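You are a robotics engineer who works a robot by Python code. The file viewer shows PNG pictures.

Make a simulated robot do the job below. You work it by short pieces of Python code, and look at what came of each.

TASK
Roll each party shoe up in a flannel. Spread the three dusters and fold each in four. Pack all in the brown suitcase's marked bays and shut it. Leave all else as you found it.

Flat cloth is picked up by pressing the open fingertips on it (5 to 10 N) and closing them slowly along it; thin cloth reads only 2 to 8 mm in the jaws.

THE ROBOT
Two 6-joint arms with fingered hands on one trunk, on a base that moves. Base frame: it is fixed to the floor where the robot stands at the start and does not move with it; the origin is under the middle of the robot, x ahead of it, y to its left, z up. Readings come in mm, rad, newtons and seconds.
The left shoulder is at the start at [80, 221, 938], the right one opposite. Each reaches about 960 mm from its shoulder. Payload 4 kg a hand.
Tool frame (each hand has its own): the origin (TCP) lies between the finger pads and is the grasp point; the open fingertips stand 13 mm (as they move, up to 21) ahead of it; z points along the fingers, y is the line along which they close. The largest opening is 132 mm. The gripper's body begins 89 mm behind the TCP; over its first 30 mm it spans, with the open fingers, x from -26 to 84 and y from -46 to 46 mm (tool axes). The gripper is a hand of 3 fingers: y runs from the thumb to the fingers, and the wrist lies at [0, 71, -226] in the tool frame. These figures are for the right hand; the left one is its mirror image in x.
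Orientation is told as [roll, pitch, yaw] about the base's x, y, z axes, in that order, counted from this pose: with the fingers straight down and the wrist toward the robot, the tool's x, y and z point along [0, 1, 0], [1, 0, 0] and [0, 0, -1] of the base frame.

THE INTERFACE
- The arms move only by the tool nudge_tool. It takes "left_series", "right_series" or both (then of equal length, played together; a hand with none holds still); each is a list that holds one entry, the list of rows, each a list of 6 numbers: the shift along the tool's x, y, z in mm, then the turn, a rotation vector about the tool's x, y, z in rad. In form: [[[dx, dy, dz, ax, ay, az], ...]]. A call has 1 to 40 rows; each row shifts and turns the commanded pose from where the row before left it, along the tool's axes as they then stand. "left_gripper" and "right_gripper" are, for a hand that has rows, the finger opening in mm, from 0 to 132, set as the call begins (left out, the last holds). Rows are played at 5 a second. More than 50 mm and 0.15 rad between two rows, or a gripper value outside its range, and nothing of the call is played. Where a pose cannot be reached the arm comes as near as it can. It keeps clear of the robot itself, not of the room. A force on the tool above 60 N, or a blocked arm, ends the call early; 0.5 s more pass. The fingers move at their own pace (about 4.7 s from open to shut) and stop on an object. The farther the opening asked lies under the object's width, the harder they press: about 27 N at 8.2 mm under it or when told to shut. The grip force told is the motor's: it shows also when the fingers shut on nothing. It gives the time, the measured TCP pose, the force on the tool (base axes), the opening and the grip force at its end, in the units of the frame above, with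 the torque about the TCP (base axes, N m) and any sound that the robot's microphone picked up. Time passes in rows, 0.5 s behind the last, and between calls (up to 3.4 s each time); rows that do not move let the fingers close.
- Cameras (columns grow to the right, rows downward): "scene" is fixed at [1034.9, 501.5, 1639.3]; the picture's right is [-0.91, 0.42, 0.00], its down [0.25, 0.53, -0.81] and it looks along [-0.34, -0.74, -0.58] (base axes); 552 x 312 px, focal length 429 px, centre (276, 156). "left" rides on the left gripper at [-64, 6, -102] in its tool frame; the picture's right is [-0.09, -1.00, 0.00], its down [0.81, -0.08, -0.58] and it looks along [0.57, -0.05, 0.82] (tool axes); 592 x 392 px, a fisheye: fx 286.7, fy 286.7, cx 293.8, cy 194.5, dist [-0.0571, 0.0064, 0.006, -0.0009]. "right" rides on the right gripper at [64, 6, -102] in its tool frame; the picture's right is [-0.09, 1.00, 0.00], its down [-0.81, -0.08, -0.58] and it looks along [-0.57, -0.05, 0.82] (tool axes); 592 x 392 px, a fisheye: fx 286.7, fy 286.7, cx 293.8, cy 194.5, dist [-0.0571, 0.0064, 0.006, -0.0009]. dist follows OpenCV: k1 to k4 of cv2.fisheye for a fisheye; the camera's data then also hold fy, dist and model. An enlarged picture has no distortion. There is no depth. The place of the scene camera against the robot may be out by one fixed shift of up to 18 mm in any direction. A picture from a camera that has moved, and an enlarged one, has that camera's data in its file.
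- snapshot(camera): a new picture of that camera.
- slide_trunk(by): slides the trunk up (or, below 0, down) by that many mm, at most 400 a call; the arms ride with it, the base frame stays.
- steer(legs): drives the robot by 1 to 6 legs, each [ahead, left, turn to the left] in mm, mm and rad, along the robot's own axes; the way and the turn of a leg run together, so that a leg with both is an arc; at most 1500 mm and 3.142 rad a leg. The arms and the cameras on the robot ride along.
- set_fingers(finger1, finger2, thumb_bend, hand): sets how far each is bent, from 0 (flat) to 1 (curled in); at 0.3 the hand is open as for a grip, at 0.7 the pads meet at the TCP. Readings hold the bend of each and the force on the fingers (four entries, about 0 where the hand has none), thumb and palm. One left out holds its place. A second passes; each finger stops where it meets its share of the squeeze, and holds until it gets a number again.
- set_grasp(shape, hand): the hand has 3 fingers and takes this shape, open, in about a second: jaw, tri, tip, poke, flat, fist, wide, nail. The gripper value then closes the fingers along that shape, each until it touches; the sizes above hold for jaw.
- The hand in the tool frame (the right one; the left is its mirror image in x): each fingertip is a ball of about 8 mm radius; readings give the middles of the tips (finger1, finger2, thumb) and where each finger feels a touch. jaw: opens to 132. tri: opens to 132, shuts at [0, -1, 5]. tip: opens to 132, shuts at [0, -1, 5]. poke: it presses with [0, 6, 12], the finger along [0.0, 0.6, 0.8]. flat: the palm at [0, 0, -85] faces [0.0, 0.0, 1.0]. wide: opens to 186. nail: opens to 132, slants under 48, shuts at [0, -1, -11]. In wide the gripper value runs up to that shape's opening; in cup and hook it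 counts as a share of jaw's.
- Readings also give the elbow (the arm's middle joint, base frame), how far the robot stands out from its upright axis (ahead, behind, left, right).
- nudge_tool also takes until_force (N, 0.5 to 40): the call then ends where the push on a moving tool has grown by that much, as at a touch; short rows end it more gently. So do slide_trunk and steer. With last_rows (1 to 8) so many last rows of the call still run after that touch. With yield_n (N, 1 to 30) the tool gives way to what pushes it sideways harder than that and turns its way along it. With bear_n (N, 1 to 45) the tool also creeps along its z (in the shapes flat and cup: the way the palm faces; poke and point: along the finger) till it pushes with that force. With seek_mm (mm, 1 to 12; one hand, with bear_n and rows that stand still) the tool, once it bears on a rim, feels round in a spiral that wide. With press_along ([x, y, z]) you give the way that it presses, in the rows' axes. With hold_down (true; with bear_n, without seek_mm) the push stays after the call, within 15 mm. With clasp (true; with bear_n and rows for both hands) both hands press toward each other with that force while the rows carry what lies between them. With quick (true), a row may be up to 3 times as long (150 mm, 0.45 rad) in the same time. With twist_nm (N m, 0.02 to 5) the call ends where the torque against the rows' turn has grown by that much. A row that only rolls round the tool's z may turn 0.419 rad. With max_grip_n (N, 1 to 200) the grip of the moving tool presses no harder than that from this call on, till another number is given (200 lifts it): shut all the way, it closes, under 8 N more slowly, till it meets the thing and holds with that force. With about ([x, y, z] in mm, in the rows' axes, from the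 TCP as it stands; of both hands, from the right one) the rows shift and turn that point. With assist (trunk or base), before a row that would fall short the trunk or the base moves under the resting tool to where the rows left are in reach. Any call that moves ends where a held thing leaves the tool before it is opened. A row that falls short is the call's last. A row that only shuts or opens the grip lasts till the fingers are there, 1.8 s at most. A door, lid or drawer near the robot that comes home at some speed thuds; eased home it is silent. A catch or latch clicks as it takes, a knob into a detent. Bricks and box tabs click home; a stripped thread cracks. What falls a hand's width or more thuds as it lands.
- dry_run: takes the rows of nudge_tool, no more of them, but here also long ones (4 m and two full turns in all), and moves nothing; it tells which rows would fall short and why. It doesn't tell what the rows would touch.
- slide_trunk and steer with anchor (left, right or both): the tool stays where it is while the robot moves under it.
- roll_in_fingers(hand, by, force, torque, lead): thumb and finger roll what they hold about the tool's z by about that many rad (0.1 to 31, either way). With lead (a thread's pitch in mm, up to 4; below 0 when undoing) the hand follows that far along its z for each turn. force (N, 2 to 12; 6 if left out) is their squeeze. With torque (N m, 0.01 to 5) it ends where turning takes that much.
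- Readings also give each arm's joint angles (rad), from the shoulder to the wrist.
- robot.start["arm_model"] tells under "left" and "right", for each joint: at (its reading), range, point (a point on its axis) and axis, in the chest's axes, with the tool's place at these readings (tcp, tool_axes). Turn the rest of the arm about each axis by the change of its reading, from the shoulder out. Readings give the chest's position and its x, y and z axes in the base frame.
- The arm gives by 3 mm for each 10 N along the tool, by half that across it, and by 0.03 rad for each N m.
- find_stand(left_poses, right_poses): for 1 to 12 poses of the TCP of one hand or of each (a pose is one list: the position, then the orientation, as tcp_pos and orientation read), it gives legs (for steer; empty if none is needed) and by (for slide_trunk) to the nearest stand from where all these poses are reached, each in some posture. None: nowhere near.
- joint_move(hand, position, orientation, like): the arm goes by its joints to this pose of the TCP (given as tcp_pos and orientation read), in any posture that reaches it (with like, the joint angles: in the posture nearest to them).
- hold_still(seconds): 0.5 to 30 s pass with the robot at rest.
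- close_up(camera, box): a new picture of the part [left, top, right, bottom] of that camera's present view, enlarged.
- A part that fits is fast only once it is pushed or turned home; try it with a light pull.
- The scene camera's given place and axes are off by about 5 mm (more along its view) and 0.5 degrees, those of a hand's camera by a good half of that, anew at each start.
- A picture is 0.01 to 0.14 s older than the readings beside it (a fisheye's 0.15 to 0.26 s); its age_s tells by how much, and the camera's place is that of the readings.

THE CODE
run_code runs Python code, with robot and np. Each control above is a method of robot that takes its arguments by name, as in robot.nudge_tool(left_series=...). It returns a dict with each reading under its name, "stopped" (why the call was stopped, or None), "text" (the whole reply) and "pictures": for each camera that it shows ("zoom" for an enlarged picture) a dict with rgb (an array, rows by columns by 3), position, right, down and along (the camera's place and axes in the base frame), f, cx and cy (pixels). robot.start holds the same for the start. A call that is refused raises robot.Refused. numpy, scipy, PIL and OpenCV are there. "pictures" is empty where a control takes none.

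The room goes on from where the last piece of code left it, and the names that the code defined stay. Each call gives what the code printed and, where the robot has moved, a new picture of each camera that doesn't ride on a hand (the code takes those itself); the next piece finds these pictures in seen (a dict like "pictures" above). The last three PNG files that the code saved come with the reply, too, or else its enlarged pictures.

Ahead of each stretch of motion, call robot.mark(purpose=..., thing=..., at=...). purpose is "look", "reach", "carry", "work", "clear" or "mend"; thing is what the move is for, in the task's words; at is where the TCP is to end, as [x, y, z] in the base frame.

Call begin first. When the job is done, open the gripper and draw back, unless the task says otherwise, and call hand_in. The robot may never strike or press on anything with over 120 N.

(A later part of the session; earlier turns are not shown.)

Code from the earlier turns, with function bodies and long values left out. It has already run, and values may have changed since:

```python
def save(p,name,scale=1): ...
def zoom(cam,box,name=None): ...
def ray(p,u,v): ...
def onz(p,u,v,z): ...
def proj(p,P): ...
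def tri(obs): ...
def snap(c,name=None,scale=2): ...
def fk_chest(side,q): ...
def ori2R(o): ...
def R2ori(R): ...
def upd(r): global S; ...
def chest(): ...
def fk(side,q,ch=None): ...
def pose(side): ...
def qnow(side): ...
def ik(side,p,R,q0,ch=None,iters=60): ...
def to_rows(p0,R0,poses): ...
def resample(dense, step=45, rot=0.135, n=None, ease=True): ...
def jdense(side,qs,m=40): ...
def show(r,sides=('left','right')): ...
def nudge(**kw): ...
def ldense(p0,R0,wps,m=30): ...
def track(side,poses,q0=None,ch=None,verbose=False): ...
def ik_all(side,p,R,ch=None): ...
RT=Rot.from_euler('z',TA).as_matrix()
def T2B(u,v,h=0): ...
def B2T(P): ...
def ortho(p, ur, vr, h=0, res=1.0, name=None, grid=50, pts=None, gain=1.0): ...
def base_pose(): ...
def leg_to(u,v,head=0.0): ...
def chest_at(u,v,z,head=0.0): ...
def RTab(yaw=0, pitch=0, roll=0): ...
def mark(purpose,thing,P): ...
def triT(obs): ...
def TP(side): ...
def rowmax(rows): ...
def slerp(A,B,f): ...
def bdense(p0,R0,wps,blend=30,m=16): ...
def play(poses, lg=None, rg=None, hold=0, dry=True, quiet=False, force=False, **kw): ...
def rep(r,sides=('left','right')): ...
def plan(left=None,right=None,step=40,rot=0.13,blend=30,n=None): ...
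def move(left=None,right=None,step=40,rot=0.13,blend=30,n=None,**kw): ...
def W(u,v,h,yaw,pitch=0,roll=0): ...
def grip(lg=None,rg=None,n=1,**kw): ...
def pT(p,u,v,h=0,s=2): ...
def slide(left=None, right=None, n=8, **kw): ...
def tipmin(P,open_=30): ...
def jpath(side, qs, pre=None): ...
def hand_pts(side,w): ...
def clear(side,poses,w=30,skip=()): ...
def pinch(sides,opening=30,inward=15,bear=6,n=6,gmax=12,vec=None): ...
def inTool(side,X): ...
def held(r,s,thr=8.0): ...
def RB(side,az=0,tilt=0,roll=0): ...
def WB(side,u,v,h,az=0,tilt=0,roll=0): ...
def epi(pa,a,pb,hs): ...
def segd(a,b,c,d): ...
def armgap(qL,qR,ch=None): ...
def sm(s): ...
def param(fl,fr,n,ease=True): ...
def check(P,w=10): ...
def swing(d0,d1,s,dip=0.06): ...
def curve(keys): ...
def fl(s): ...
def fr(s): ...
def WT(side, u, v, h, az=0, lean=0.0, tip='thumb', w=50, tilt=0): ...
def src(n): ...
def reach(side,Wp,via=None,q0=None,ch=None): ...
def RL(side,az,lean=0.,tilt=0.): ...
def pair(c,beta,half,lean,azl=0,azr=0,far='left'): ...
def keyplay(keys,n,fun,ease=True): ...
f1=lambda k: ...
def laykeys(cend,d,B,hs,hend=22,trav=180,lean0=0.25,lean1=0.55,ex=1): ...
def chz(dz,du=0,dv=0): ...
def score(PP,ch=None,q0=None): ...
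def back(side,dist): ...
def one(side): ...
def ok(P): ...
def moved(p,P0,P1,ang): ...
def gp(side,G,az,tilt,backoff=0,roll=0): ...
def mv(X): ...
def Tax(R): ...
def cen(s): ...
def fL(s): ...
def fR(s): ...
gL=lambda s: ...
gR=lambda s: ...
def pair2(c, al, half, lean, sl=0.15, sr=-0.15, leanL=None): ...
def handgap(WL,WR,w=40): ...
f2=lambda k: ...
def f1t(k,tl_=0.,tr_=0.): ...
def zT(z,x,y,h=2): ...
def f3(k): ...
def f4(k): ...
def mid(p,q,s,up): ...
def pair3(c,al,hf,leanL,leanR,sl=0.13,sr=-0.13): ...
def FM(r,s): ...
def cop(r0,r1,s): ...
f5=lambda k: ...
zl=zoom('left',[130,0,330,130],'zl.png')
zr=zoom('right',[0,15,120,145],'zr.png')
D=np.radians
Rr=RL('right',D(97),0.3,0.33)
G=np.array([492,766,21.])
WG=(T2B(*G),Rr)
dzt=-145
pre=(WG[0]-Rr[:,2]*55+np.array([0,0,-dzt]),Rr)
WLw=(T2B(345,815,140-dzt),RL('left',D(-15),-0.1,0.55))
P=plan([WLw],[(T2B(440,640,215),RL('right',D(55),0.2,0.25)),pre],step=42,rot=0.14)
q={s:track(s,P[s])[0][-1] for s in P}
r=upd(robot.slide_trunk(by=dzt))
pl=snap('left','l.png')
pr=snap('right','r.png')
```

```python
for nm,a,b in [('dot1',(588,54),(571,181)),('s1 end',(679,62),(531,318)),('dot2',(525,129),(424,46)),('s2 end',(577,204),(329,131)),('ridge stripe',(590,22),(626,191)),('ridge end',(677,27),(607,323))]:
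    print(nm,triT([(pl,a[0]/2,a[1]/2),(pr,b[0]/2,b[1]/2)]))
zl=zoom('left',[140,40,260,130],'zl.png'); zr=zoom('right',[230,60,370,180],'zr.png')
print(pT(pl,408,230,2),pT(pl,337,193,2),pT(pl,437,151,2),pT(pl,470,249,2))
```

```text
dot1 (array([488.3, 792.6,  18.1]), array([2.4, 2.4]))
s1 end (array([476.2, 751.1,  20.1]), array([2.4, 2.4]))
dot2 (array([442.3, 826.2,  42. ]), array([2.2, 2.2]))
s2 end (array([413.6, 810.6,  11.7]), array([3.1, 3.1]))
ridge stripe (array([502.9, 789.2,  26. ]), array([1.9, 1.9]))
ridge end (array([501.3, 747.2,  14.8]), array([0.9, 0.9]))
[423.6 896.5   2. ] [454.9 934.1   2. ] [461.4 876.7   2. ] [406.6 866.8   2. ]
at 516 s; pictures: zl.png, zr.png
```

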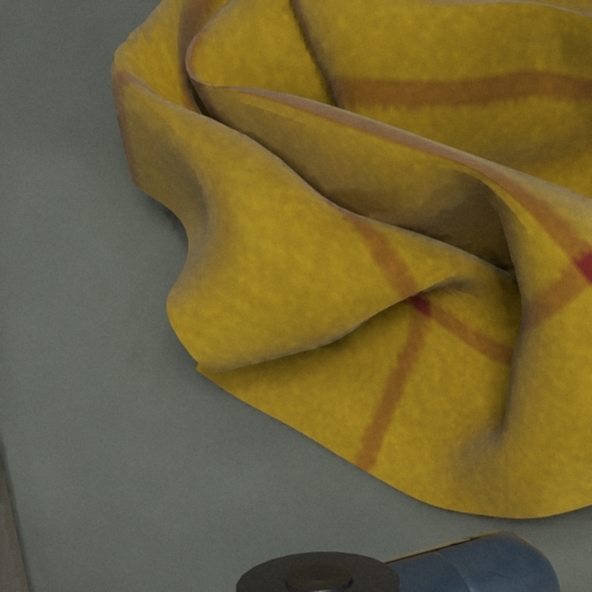

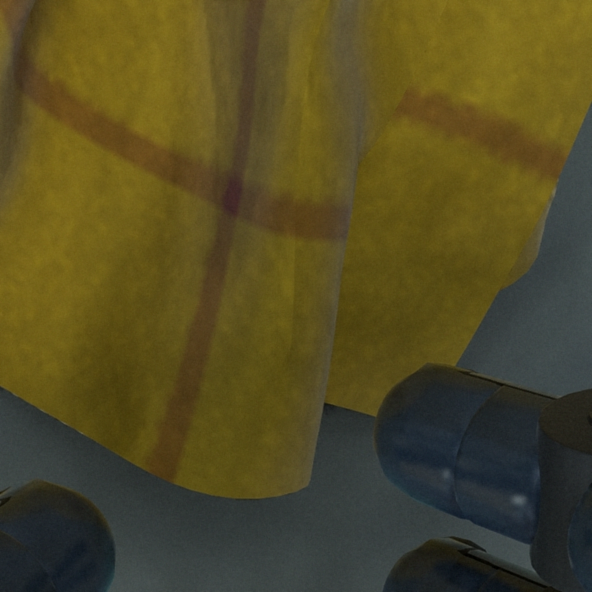

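```python
WG=(T2B(492,763,19.5),Rr)
r=move(None,[(T2B(490,754,45),Rr),WG],step=14,blend=10,rg=38,until_force=4)
pr=snap('right','r0.png')
r=grip(rg=0,n=9,max_grip_n=12); print(r['right_fingertips'])
pl=snap('left','l.png'); pr=snap('right','r.png')
```

```text
t 518.9 stopped: stopped in row 6 (right hand): the force on the tool changed by as much as was asked; the commanded pose now lies on the row's line, as far along as the tool got
  right T [492.6 761.1  23.3] yaw,pitch,roll [ 0.22 -0.24  0.37] F_T [0.9 0.8 1. ] w 37.2 gf 0.0 ff [0.0, 0.0, 0.0, 0.1, 0.8] q [-0.52  0.77  0.73  0.4  -1.78  0.26]
  > right_touch: [-, -, [-5.0, -30.1, 15.2]]
  > stopped in row 6 (right hand): the force on the tool changed by as much as was asked; the commanded pose now lies on the row's line, as far along as the tool got
t 522.9 stopped: None
  right T [492.2 761.   23.3] yaw,pitch,roll [ 0.22 -0.24  0.37] F_T [0.1 0.5 0.1] w 0.0 gf 12.3 ff [0.0, 0.0, 0.0, 0.1, 0.1] q [-0.52  0.77  0.73  0.4  -1.78  0.26]
  > left_mean force: [1.29, -0.2, -2.18]
  > right_mean force: [0.45, 0.5, 0.04]
[[12.4, 6.5, 5.8], [-11.7, 6.7, 6.0], [-0.8, -5.8, 5.3]]
at 523 s; pictures: scene, r0.png, l.png, r.png
```

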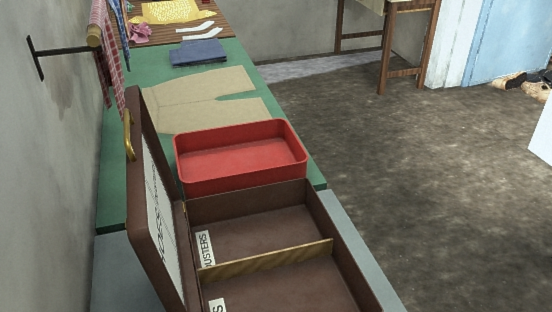

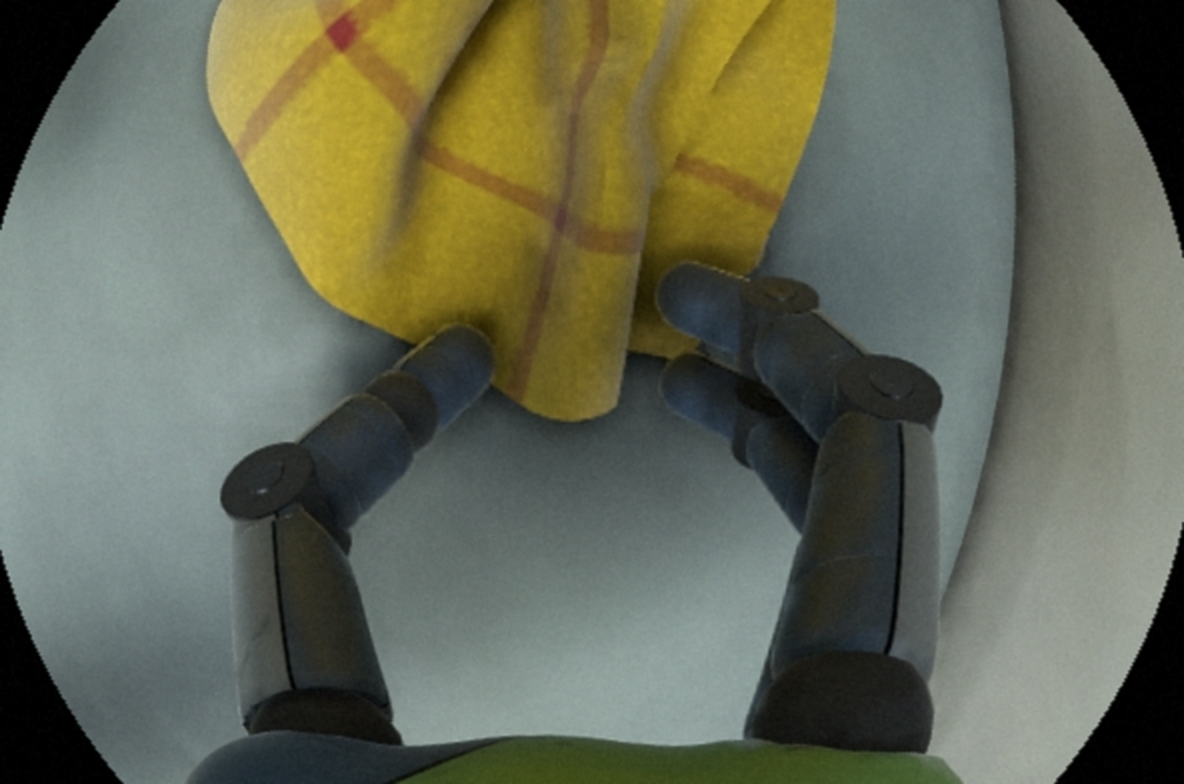

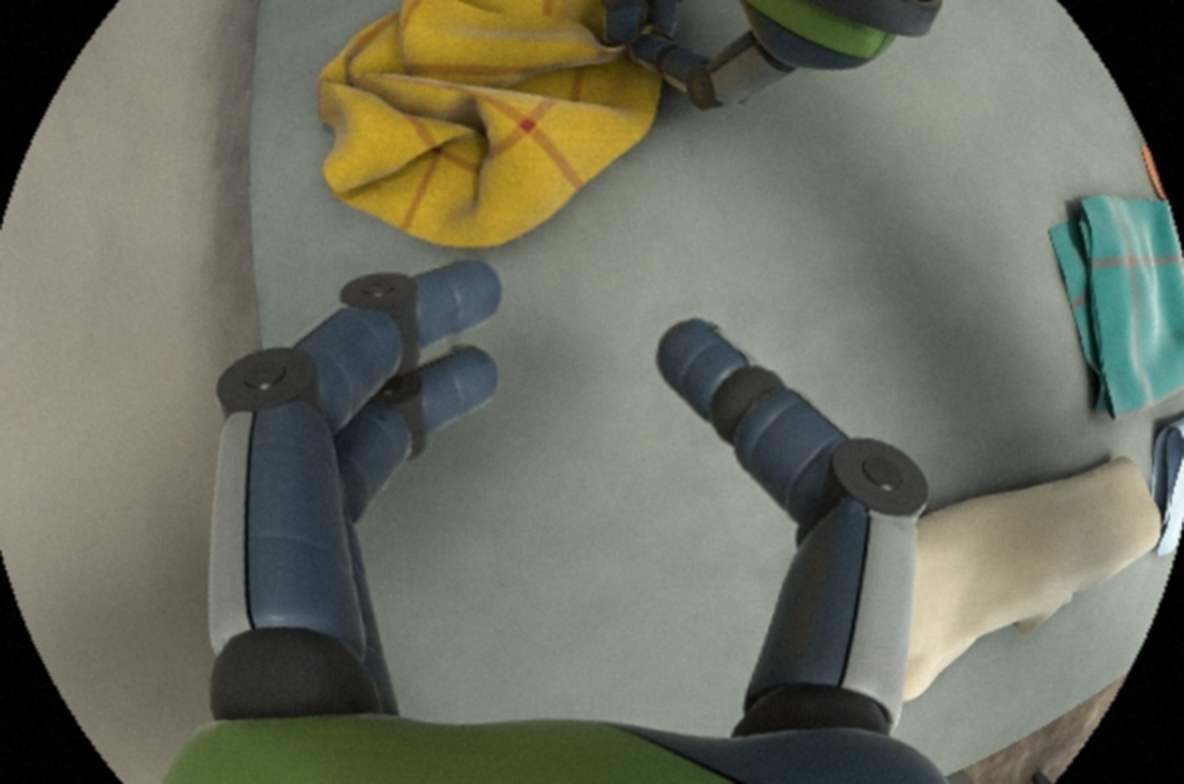

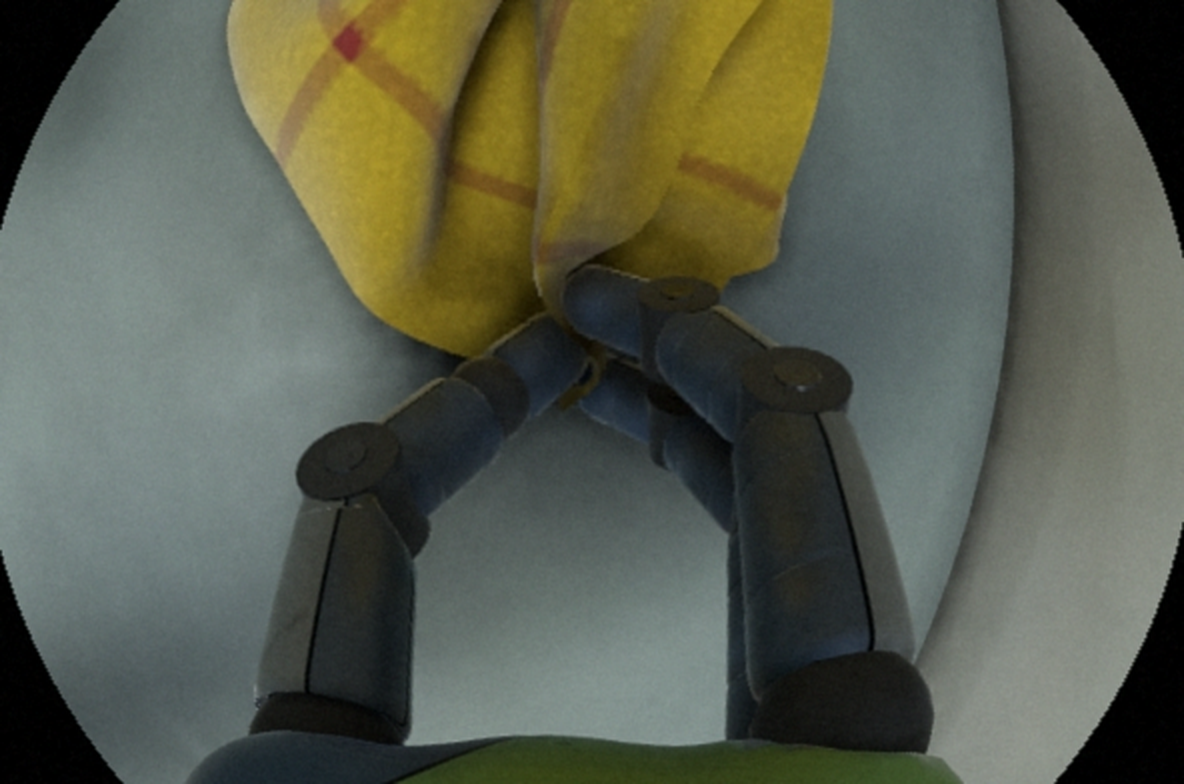

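```python
W1=(T2B(480,745,48),RL('right',D(85),0.25,0.3)); W2=(T2B(425,625,50),RL('right',D(25),0.05,0.25))
mark('work','yellow duster',W2[0])
P=plan(None,[W1,W2],step=18,rot=0.13,blend=15); check(P,5)
r=play(P)
pl=snap('left','l.png'); pr=snap('right','r.png')
```

```text
right ik 0.0 end q [-0.36  0.27  1.62  0.67 -1.67  1.54] {} rowmax [15.962  0.118]
every row is in reach
t 525.8 stopped: None
  right T [423.2 625.1  50.5] yaw,pitch,roll [-1.12 -0.24  0.06] F_T [-0.4  0.8  0. ] w 0.0 gf 11.7 ff [0.0, 0.0, 0.1, 0.1, 0.1] q [-0.36  0.26  1.63  0.67 -1.68  1.55]
at 526 s; pictures: scene, l.png, r.png
```

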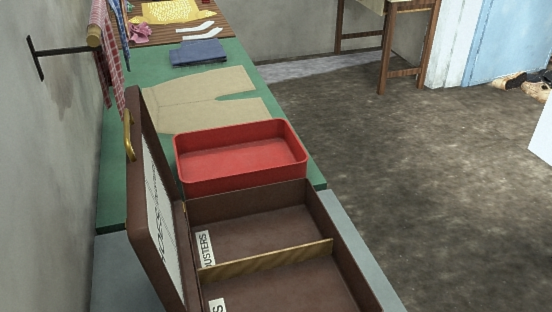

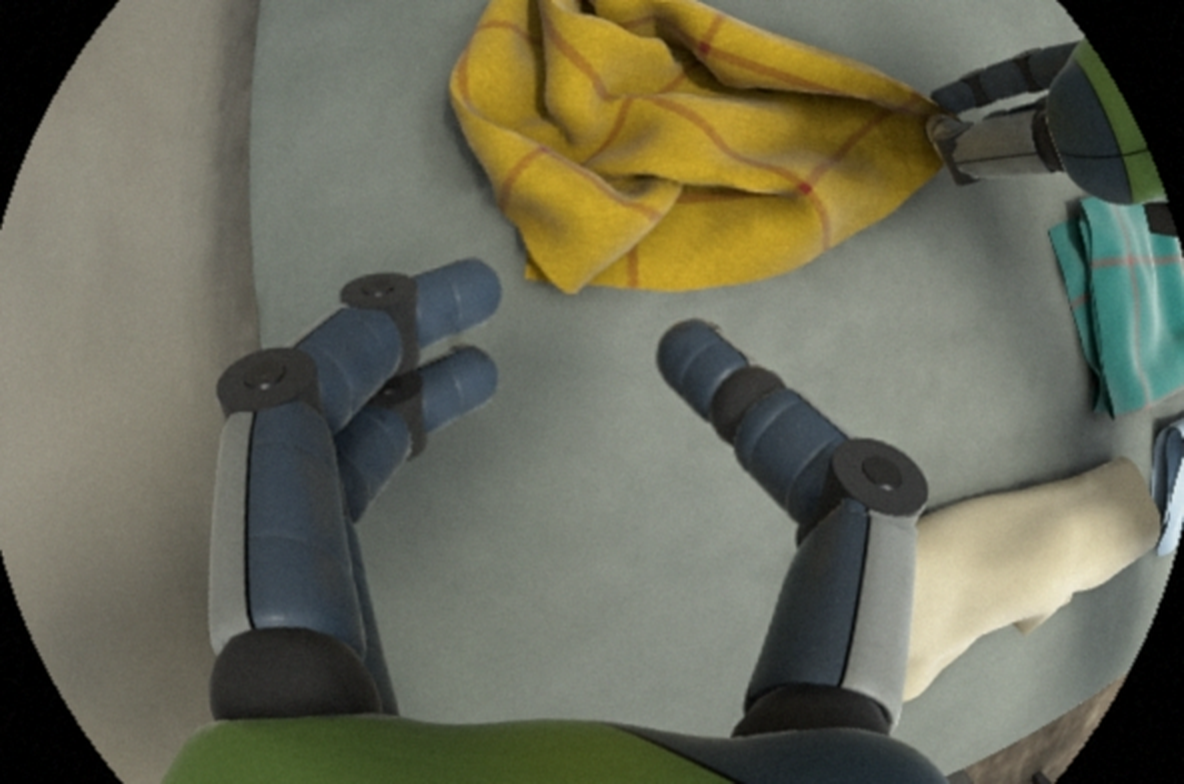

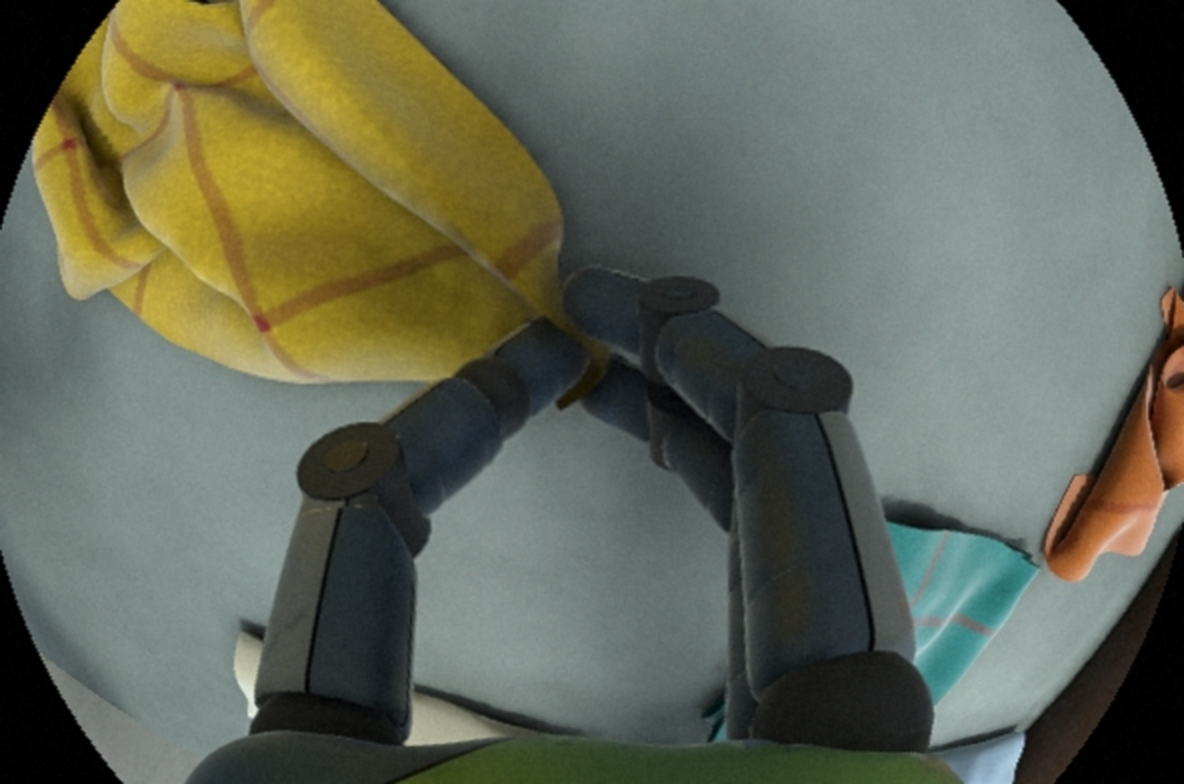

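```python
ortho(pl,(340,560),(600,900),h=3,res=0.3,name='o.png')
print(pT(pl,527,277,2),pT(pl,633,287,2),pT(pl,828,250,2),pT(pl,700,290,2))
for nm,a,b in [('dot2',(805,189),(263,325)),('lobe tip',(575,292),(78,298)),('s2 end',(828,250),(320,380)),('lobe crest',(680,187),(162,247))]:
    print(nm,triT([(pl,a[0]/2,a[1]/2),(pr,b[0]/2,b[1]/2)]))
```

```text
[387.4 841.9   2. ] [373.9 795.2   2. ] [377.8 698.1   2. ] [367.6 765.2   2. ]
dot2 (array([399.9, 712.1,  29.6]), array([3.1, 3.1]))
lobe tip (array([373.7, 820.1,   9.8]), array([1.9, 1.9]))
s2 end (array([376.3, 698.8,   5.8]), array([1.3, 1.3]))
lobe crest (array([409.2, 765.3,  18.4]), array([4., 4.]))
at 526 s; pictures: o.png
```

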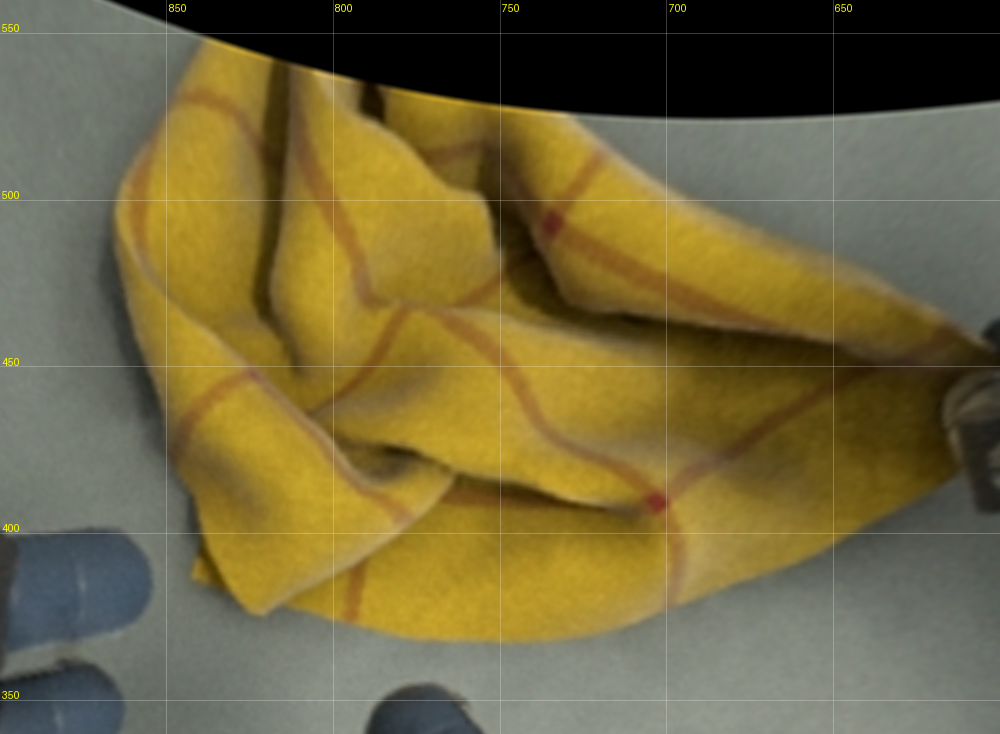

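```python
W=WT('left',380,789,2,az=D(-5),lean=0.42,tip='thumb',w=44,tilt=0.2)
up=(W[0]+[0,0,30],W[1]); dn=(W[0]+[0,0,-3],W[1])
mark('reach','yellow duster',W[0])
P=plan([(W[0]+RT@np.array([-12,0,45.]),W[1]),(W[0]+[0,0,12],W[1])],None,step=25); check(P,44); print(handgap(W,pose('right'),44))
r=play(P,lg=44)
r=slide(left=(0,0,-16),n=3,until_force=3.5)
pl=snap('left','l.png')
```

```text
left ik 0.0 end q [-0.08  0.01  1.93  0.28 -1.74  1.61] {} rowmax [22.465  0.117]
every row is in reach
49.8
t 528.5 stopped: None
  left T [379.2 815.7  38. ] yaw,pitch,roll [ 1.57 -0.22  0.41] F_T [ 0.6 -0.1 -0.6] w 43.7 gf 0.0 ff [0.0, 0.0, 0.0, 0.0, 0.0] q [-0.08  0.    1.94  0.28 -1.74  1.61]
t 529.9 stopped: stopped in row 3 (left hand): the force on the tool changed by as much as was asked; the commanded pose now lies on the row's line, as far along as the tool got
  left T [378.7 816.4  27.1] yaw,pitch,roll [ 1.57 -0.22  0.41] F_T [0.4 0.3 0.8] w 43.2 gf 0.1 ff [0.0, 0.0, 0.0, 0.0, 0.1] q [-0.08 -0.    1.92  0.28 -1.7   1.6 ]
  > stopped in row 3 (left hand): the force on the tool changed by as much as was asked; the commanded pose now lies on the row's line, as far along as the tool got
at 530 s; pictures: scene, l.png
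```

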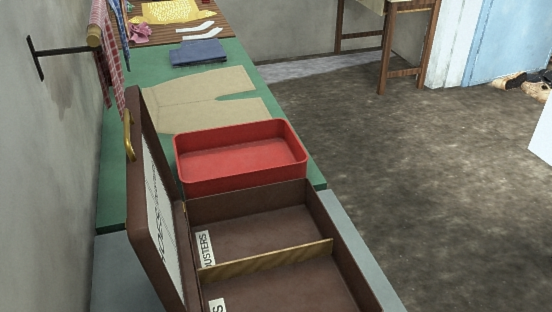

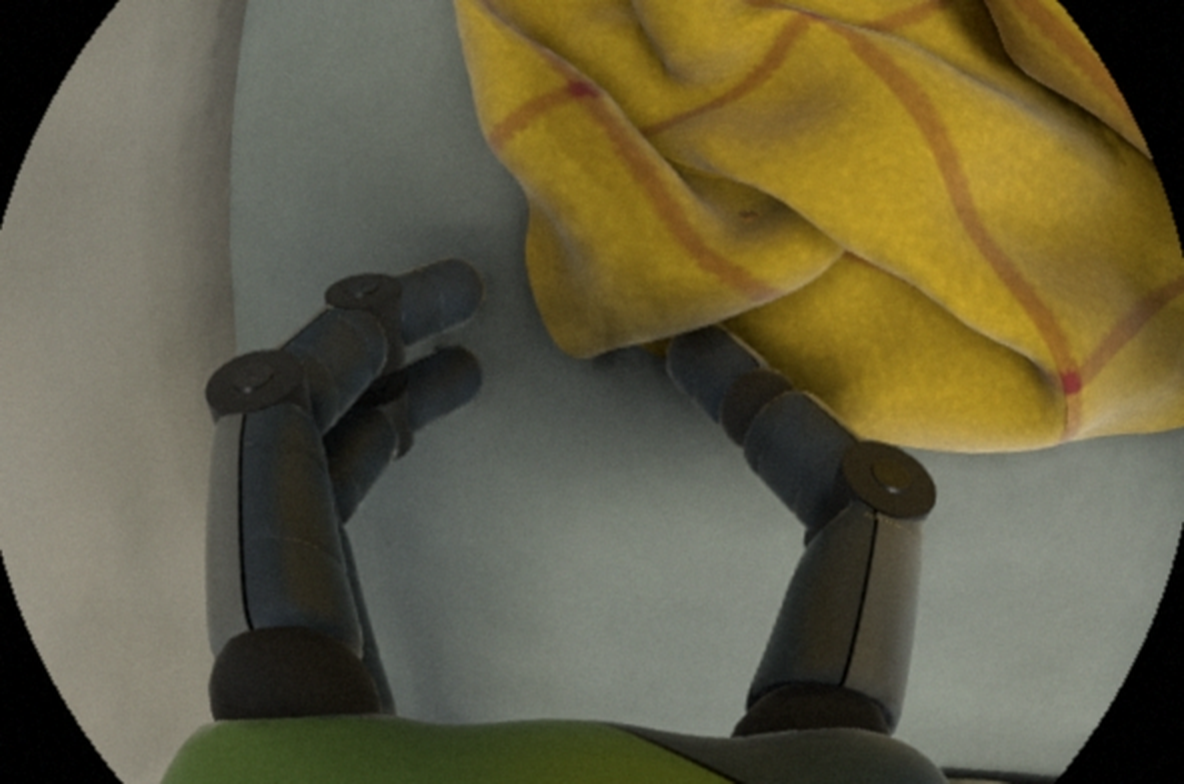

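```python
def vert(s): return [float(x) for x in pose(s)[1].T@np.array([0,0,-1.])]
mark('work','yellow duster',pose('left')[0]+RT@np.array([-80,0,0.]))
R=pose('left')[1]; d=R.T@(RT@np.array([-80,2,0.]))/10
r=nudge(left_series=[[[0.]*6]*2+[[float(x) for x in d]+[0.]*3]*10],bear_n=4,press_along=vert('left')); rep(r,['left'])
pl=snap('left','l.png'); pr=snap('right','r.png')
```

```text
t 532.8 stopped: None
  left T [301.  817.6  27.4] yaw,pitch,roll [ 1.58 -0.22  0.41] F_T [ 4.1 -0.8  4.7] w 43.9 gf 0.0 ff [0.0, 0.0, 0.0, 0.0, 5.5] q [-0.09 -0.21  2.12  0.28 -1.7   1.61]
  > left_touch: [-, -, [5.5, -34.6, 13.8]]
at 533 s; pictures: scene, l.png, r.png
```

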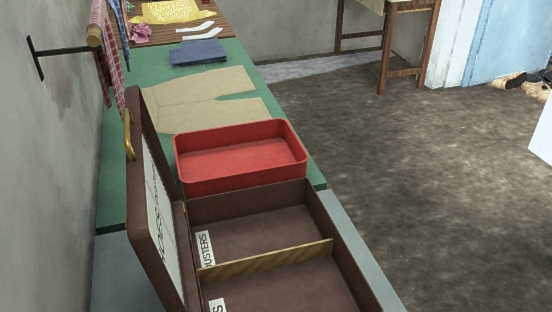

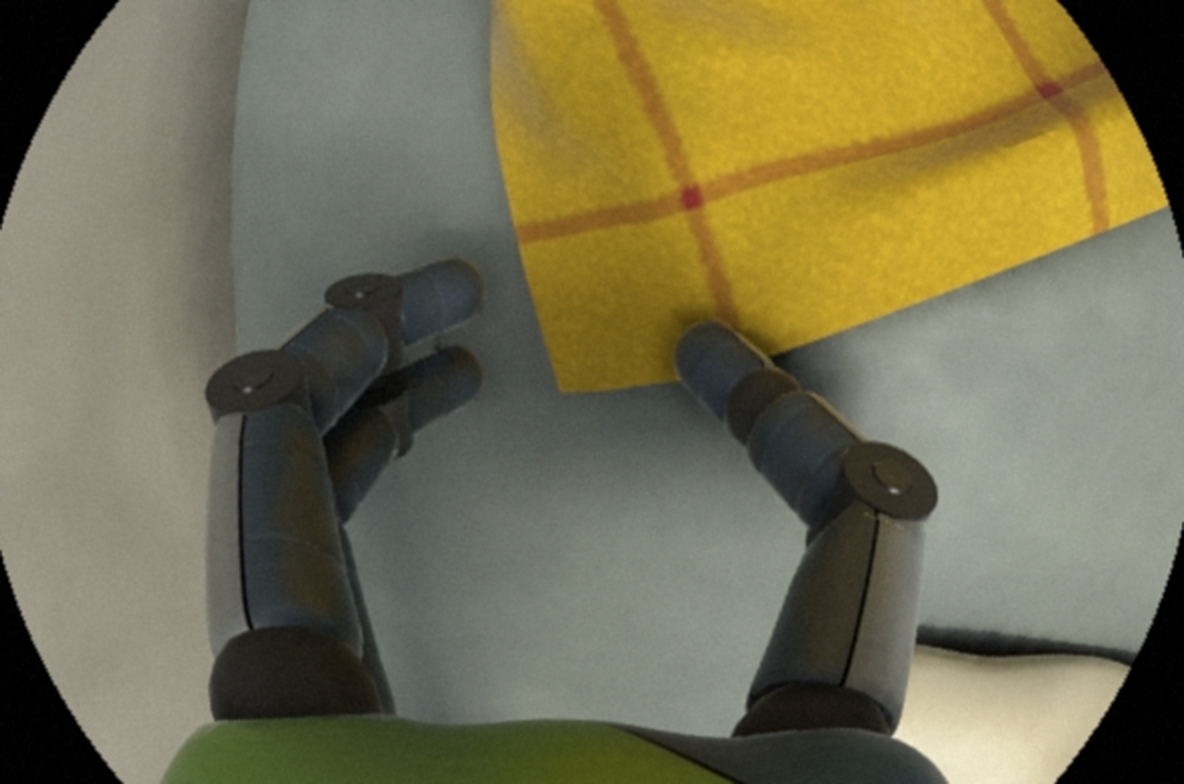

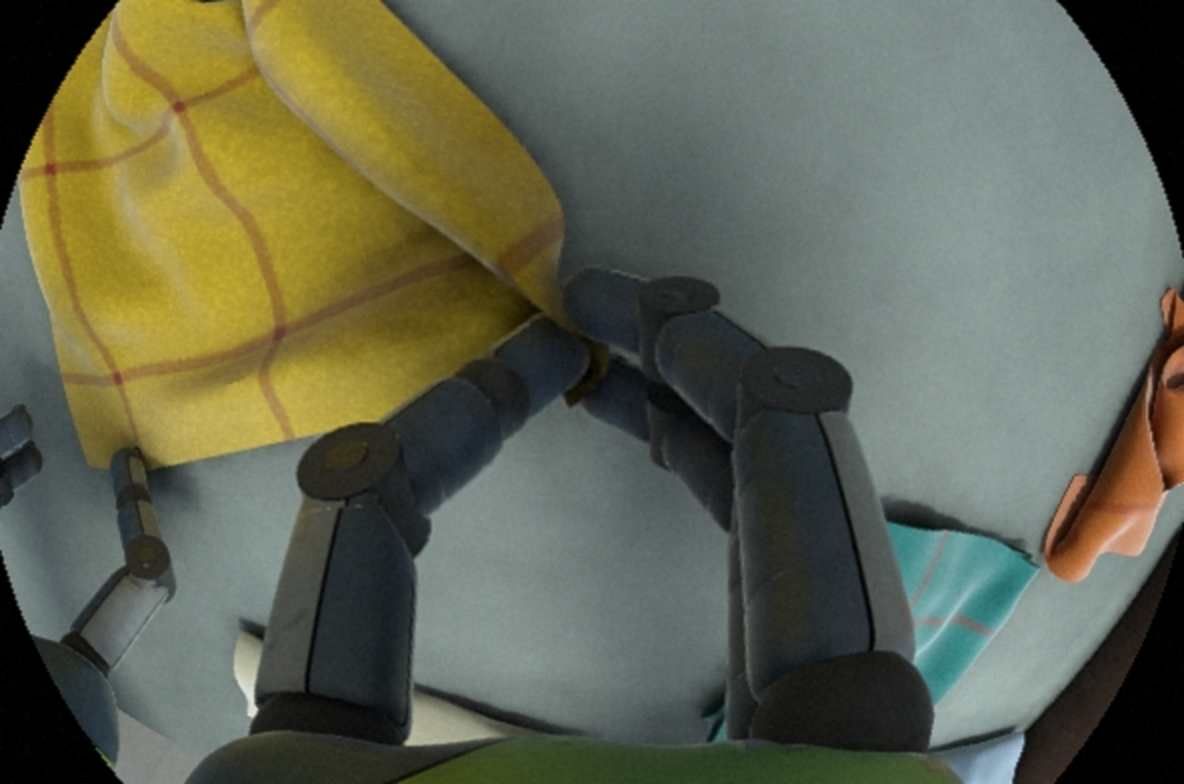

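```python
A=pT(pl,560,392,2); E1=pT(pl,790,355,2); E2=pT(pl,519,240,2); print(A,E1,E2)
e1=(E1-A)/np.linalg.norm(E1-A); e2=(E2-A)/np.linalg.norm(E2-A); print(e1,e2)
az=np.arctan2(e2[1],e2[0]); print(np.degrees(az))
G=A+e1*32+e2*21; G[2]=17
WG=(T2B(*G),RL('left',az,0.02,0.03))
mark('reach','yellow duster',WG[0])
p,R=pose('left')
P=plan([(p+[0,0,8],R),(WG[0]+[0,0,10],WG[1]),WG],None,step=15,blend=4); check(P,30); print(G,handgap(WG,pose('right'),30))
r=play(P,lg=30)
pl=snap('left','l0.png')
```

```text
[281.2 834.3   2. ] [304.8 776.8   2. ] [320.8 849.8   2. ]
[ 0.38  -0.925  0.   ] [0.931 0.364 0.   ]
21.376077451609188
left ik 0.1 end q [ 0.18 -0.13  1.99  0.7  -1.65  1.89] {} rowmax [6.873 0.119]
every row is in reach
[312.906 812.351  17.   ] 87.6
t 534.6 stopped: None
  left T [310.8 813.1  15.5] yaw,pitch,roll [ 1.94 -0.03 -0.01] F_T [ 1.   0.3 -1. ] w 29.6 gf 0.0 ff [0.1, 0.0, 0.0, 0.1, 0.1] q [ 0.18 -0.14  2.    0.7  -1.66  1.89]
at 535 s; pictures: scene, l0.png
```

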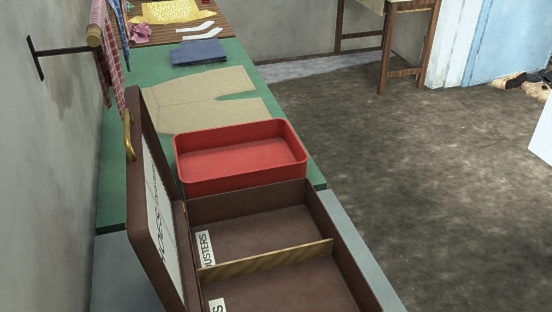

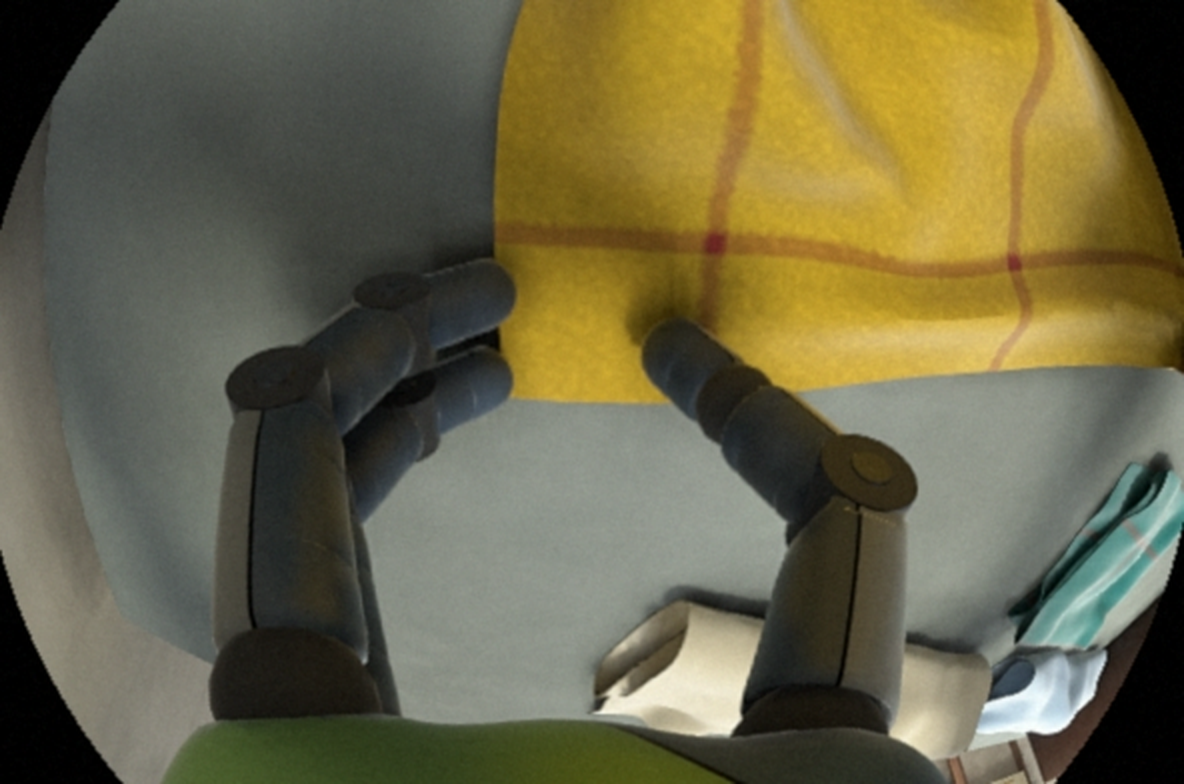

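```python
p,R=pose('left')
p1=p+R@np.array([-2,-10,0.])
r=play({'left':[((p+p1)/2+[0,0,3],R),(p1+[0,0,1],R)]},quiet=True)
r=pinch(['left'],opening=30,inward=13,bear=6)
pl=snap('left','l.png')
```

```text
t 539.2 stopped: None
  left T [322.  792.   15.1] yaw,pitch,roll [ 1.94 -0.03 -0.01] F_T [0.4 1.3 3.1] w 0.0 gf 12.0 ff [0.1, 0.1, 0.1, 0.0, 0.2] q [ 0.11 -0.11  1.98  0.68 -1.61  1.94]
  > left_mean force: [0.5, 2.05, 6.34]
  > right_mean force: [0.19, 0.61, -0.17]
  left [[-12.1, 5.4, 5.4], [12.8, 6.6, 4.6], [-0.7, -7.1, 5.5]]
at 539 s; pictures: scene, l.png
```

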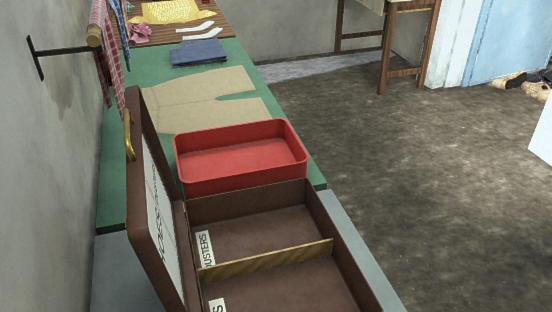

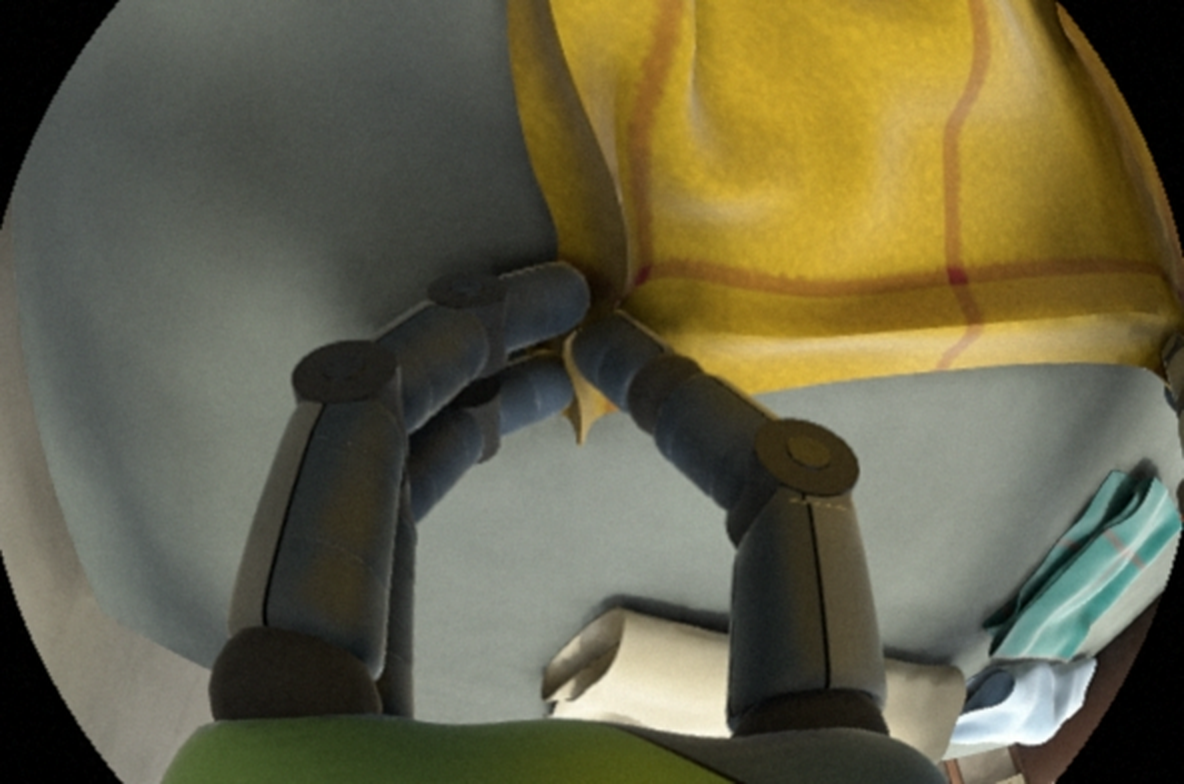

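```python
hw=102
def two(k):  # u,v,h,tilt,extra
    return {'left':(T2B(k[0],k[1]+hw+k[4],k[2]),RL('left',0,0,k[3])),'right':(T2B(k[0],k[1]-hw-k[4],k[2]),RL('right',0,0,k[3]))}
print(chest()[0])
for dz in (90,110,130,150):
    ch=chz(dz); q={s:qnow(s) for s in ('left','right')}
    for k in [(290,695,285,0.3,0),(290,695,285,0.5,0),(400,695,190,0.3,0),(560,695,45,0.3,0),(590,695,40,0.3,0),(450,695,130,0.2,0),(320,695,20,0,0)]:
        W=two(k); print(dz,k,score({s:[W[s]] for s in W},ch,q))
```

```text
[ 478.8  612.1 1334.1]
90 (290, 695, 285, 0.3, 0) {'left': (23.0, 'q5', 2.01, 'q6', 1.86, 'elb', 2.48), 'right': (0.0, 'q5', 1.78, 'q6', 2.22, 'elb', 2.39)}
90 (290, 695, 285, 0.5, 0) {'left': (0.0, 'q5', 1.88, 'q6', 1.65, 'elb', 2.56), 'right': (0.0, 'q5', 1.59, 'q6', 2.1, 'elb', 2.46)}
90 (400, 695, 190, 0.3, 0) {'left': (0.0, 'q5', 1.8, 'q6', 1.62, 'elb', 2.01), 'right': (0.0, 'q5', 1.53, 'q6', 1.95, 'elb', 1.94)}
90 (560, 695, 45, 0.3, 0) {'left': (0.0, 'q5', 1.34, 'q6', 1.25, 'elb', 1.03), 'right': (0.0, 'q5', 1.08, 'q6', 1.5, 'elb', 0.93)}
90 (590, 695, 40, 0.3, 0) {'left': (0.0, 'q5', 1.27, 'q6', 1.19, 'elb', 0.81), 'right': (0.1, 'q5', 1.0, 'q6', 1.4, 'elb', 0.67)}
90 (450, 695, 130, 0.2, 0) {'left': (0.0, 'q5', 1.71, 'q6', 1.56, 'elb', 1.67), 'right': (0.0, 'q5', 1.46, 'q6', 1.86, 'elb', 1.6)}
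90 (320, 695, 20, 0, 0) {'left': (0.0, 'q5', 1.69, 'q6', 1.5, 'elb', 1.65), 'right': (0.0, 'q5', 1.36, 'q6', 1.89, 'elb', 1.58)}
110 (290, 695, 285, 0.3, 0) {'left': (4.3, 'q5', 2.01, 'q6', 1.8, 'elb', 2.45), 'right': (0.0, 'q5', 1.72, 'q6', 2.18, 'elb', 2.36)}
110 (290, 695, 285, 0.5, 0) {'left': (0.1, 'q5', 1.83, 'q6', 1.59, 'elb', 2.52), 'right': (0.0, 'q5', 1.52, 'q6', 2.07, 'elb', 2.43)}
110 (400, 695, 190, 0.3, 0) {'left': (0.0, 'q5', 1.76, 'q6', 1.58, 'elb', 1.97), 'right': (0.0, 'q5', 1.48, 'q6', 1.92, 'elb', 1.9)}
110 (560, 695, 45, 0.3, 0) {'left': (0.1, 'q5', 1.29, 'q6', 1.21, 'elb', 0.94), 'right': (0.0, 'q5', 1.03, 'q6', 1.45, 'elb', 0.83)}
110 (590, 695, 40, 0.3, 0) {'left': (0.1, 'q5', 1.2, 'q6', 1.13, 'elb', 0.69), 'right': (0.1, 'q5', 0.92, 'q6', 1.31, 'elb', 0.5)}
110 (450, 695, 130, 0.2, 0) {'left': (0.0, 'q5', 1.67, 'q6', 1.53, 'elb', 1.62), 'right': (0.1, 'q5', 1.41, 'q6', 1.83, 'elb', 1.55)}
110 (320, 695, 20, 0, 0) {'left': (0.0, 'q5', 1.64, 'q6', 1.46, 'elb', 1.59), 'right': (0.0, 'q5', 1.32, 'q6', 1.85, 'elb', 1.52)}
130 (290, 695, 285, 0.3, 0) {'left': (0.0, 'q5', 1.97, 'q6', 1.74, 'elb', 2.41), 'right': (0.0, 'q5', 1.66, 'q6', 2.15, 'elb', 2.33)}
130 (290, 695, 285, 0.5, 0) {'left': (0.1, 'q5', 1.78, 'q6', 1.53, 'elb', 2.48), 'right': (0.0, 'q5', 1.45, 'q6', 2.05, 'elb', 2.39)}
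130 (400, 695, 190, 0.3, 0) {'left': (0.0, 'q5', 1.71, 'q6', 1.54, 'elb', 1.93), 'right': (0.0, 'q5', 1.43, 'q6', 1.89, 'elb', 1.86)}
130 (560, 695, 45, 0.3, 0) {'left': (0.0, 'q5', 1.23, 'q6', 1.15, 'elb', 0.84), 'right': (0.1, 'q5', 0.96, 'q6', 1.38, 'elb', 0.71)}
130 (590, 695, 40, 0.3, 0) {'left': (0.1, 'q5', 1.13, 'q6', 1.04, 'elb', 0.52), 'right': (3.8, 'q5', 0.8, 'q6', 1.13, 'elb', 0.21)}
130 (450, 695, 130, 0.2, 0) {'left': (0.0, 'q5', 1.63, 'q6', 1.49, 'elb', 1.57), 'right': (0.1, 'q5', 1.36, 'q6', 1.79, 'elb', 1.5)}
130 (320, 695, 20, 0, 0) {'left': (0.0, 'q5', 1.6, 'q6', 1.43, 'elb', 1.52), 'right': (0.0, 'q5', 1.27, 'q6', 1.81, 'elb', 1.45)}
150 (290, 695, 285, 0.3, 0) {'left': (0.0, 'q5', 1.92, 'q6', 1.69, 'elb', 2.38), 'right': (0.0, 'q5', 1.6, 'q6', 2.12, 'elb', 2.3)}
150 (290, 695, 285, 0.5, 0) {'left': (0.0, 'q5', 1.73, 'q6', 1.48, 'elb', 2.44), 'right': (0.0, 'q5', 1.38, 'q6', 2.02, 'elb', 2.35)}
150 (400, 695, 190, 0.3, 0) {'left': (0.0, 'q5', 1.67, 'q6', 1.5, 'elb', 1.89), 'right': (0.0, 'q5', 1.38, 'q6', 1.86, 'elb', 1.82)}
150 (560, 695, 45, 0.3, 0) {'left': (0.1, 'q5', 1.17, 'q6', 1.08, 'elb', 0.71), 'right': (0.1, 'q5', 0.89, 'q6', 1.28, 'elb', 0.54)}
150 (590, 695, 40, 0.3, 0) {'left': (3.4, 'q5', 1.0, 'q6', 0.88, 'elb', 0.21), 'right': (22.4, 'q5', 0.72, 'q6', 1.03, 'elb', 0.03)}
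150 (450, 695, 130, 0.2, 0) {'left': (0.0, 'q5', 1.59, 'q6', 1.45, 'elb', 1.52), 'right': (0.0, 'q5', 1.32, 'q6', 1.76, 'elb', 1.44)}
150 (320, 695, 20, 0, 0) {'left': (0.0, 'q5', 1.55, 'q6', 1.39, 'elb', 1.45), 'right': (0.0, 'q5', 1.22, 'q6', 1.77, 'elb', 1.38)}
at 539 s; pictures: none, as the robot has not moved
```

```python
Wh=two((295,695,290,0.42,0))
mark('work','yellow duster',Wh['left'][0])
r=upd(robot.slide_trunk(by=112))
P=plan([Wh['left']],[Wh['right']],step=20,rot=0.1)
print([round(np.linalg.norm(a[0]-b[0])) for a,b in zip(P['left'],P['right'])]); check(P,5)
r=play(P,hold=2)
pl=snap('left','l.png'); pr=snap('right','r.png')
```

```text
[198, 196, 194, 193, 193, 194, 195, 197, 199, 202, 204]
left ik 0.1 end q [ 0.18 -0.17  2.49  0.82 -1.92  1.69] {} rowmax [16.771  0.054]
right ik 0.1 end q [-0.52 -0.08  2.4   0.41 -1.62  2.11] {} rowmax [18.409  0.047]
armgap 193.0
every row is in reach
t 545.0 stopped: None
  left T [294.3 796.9 290.3] yaw,pitch,roll [ 1.57 -0.42 -0.  ] F_T [ 1.3 -0.5 -1.5] w 0.0 gf 12.2 ff [0.1, 0.0, 0.0, 0.0, 0.0] q [ 0.19 -0.17  2.5   0.83 -1.92  1.69]
  right T [294.7 593.8 290.2] yaw,pitch,roll [-1.57 -0.42 -0.  ] F_T [-0.3  0.2 -0.7] w 0.0 gf 11.7 ff [0.0, 0.0, 0.1, 0.1, 0.0] q [-0.53 -0.08  2.41  0.4  -1.62  2.12]
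  > left_mean force: [1.12, -0.67, -1.49]
  > right_mean force: [-0.09, 0.42, -0.4]
at 546 s; pictures: scene, l.png, r.png
```

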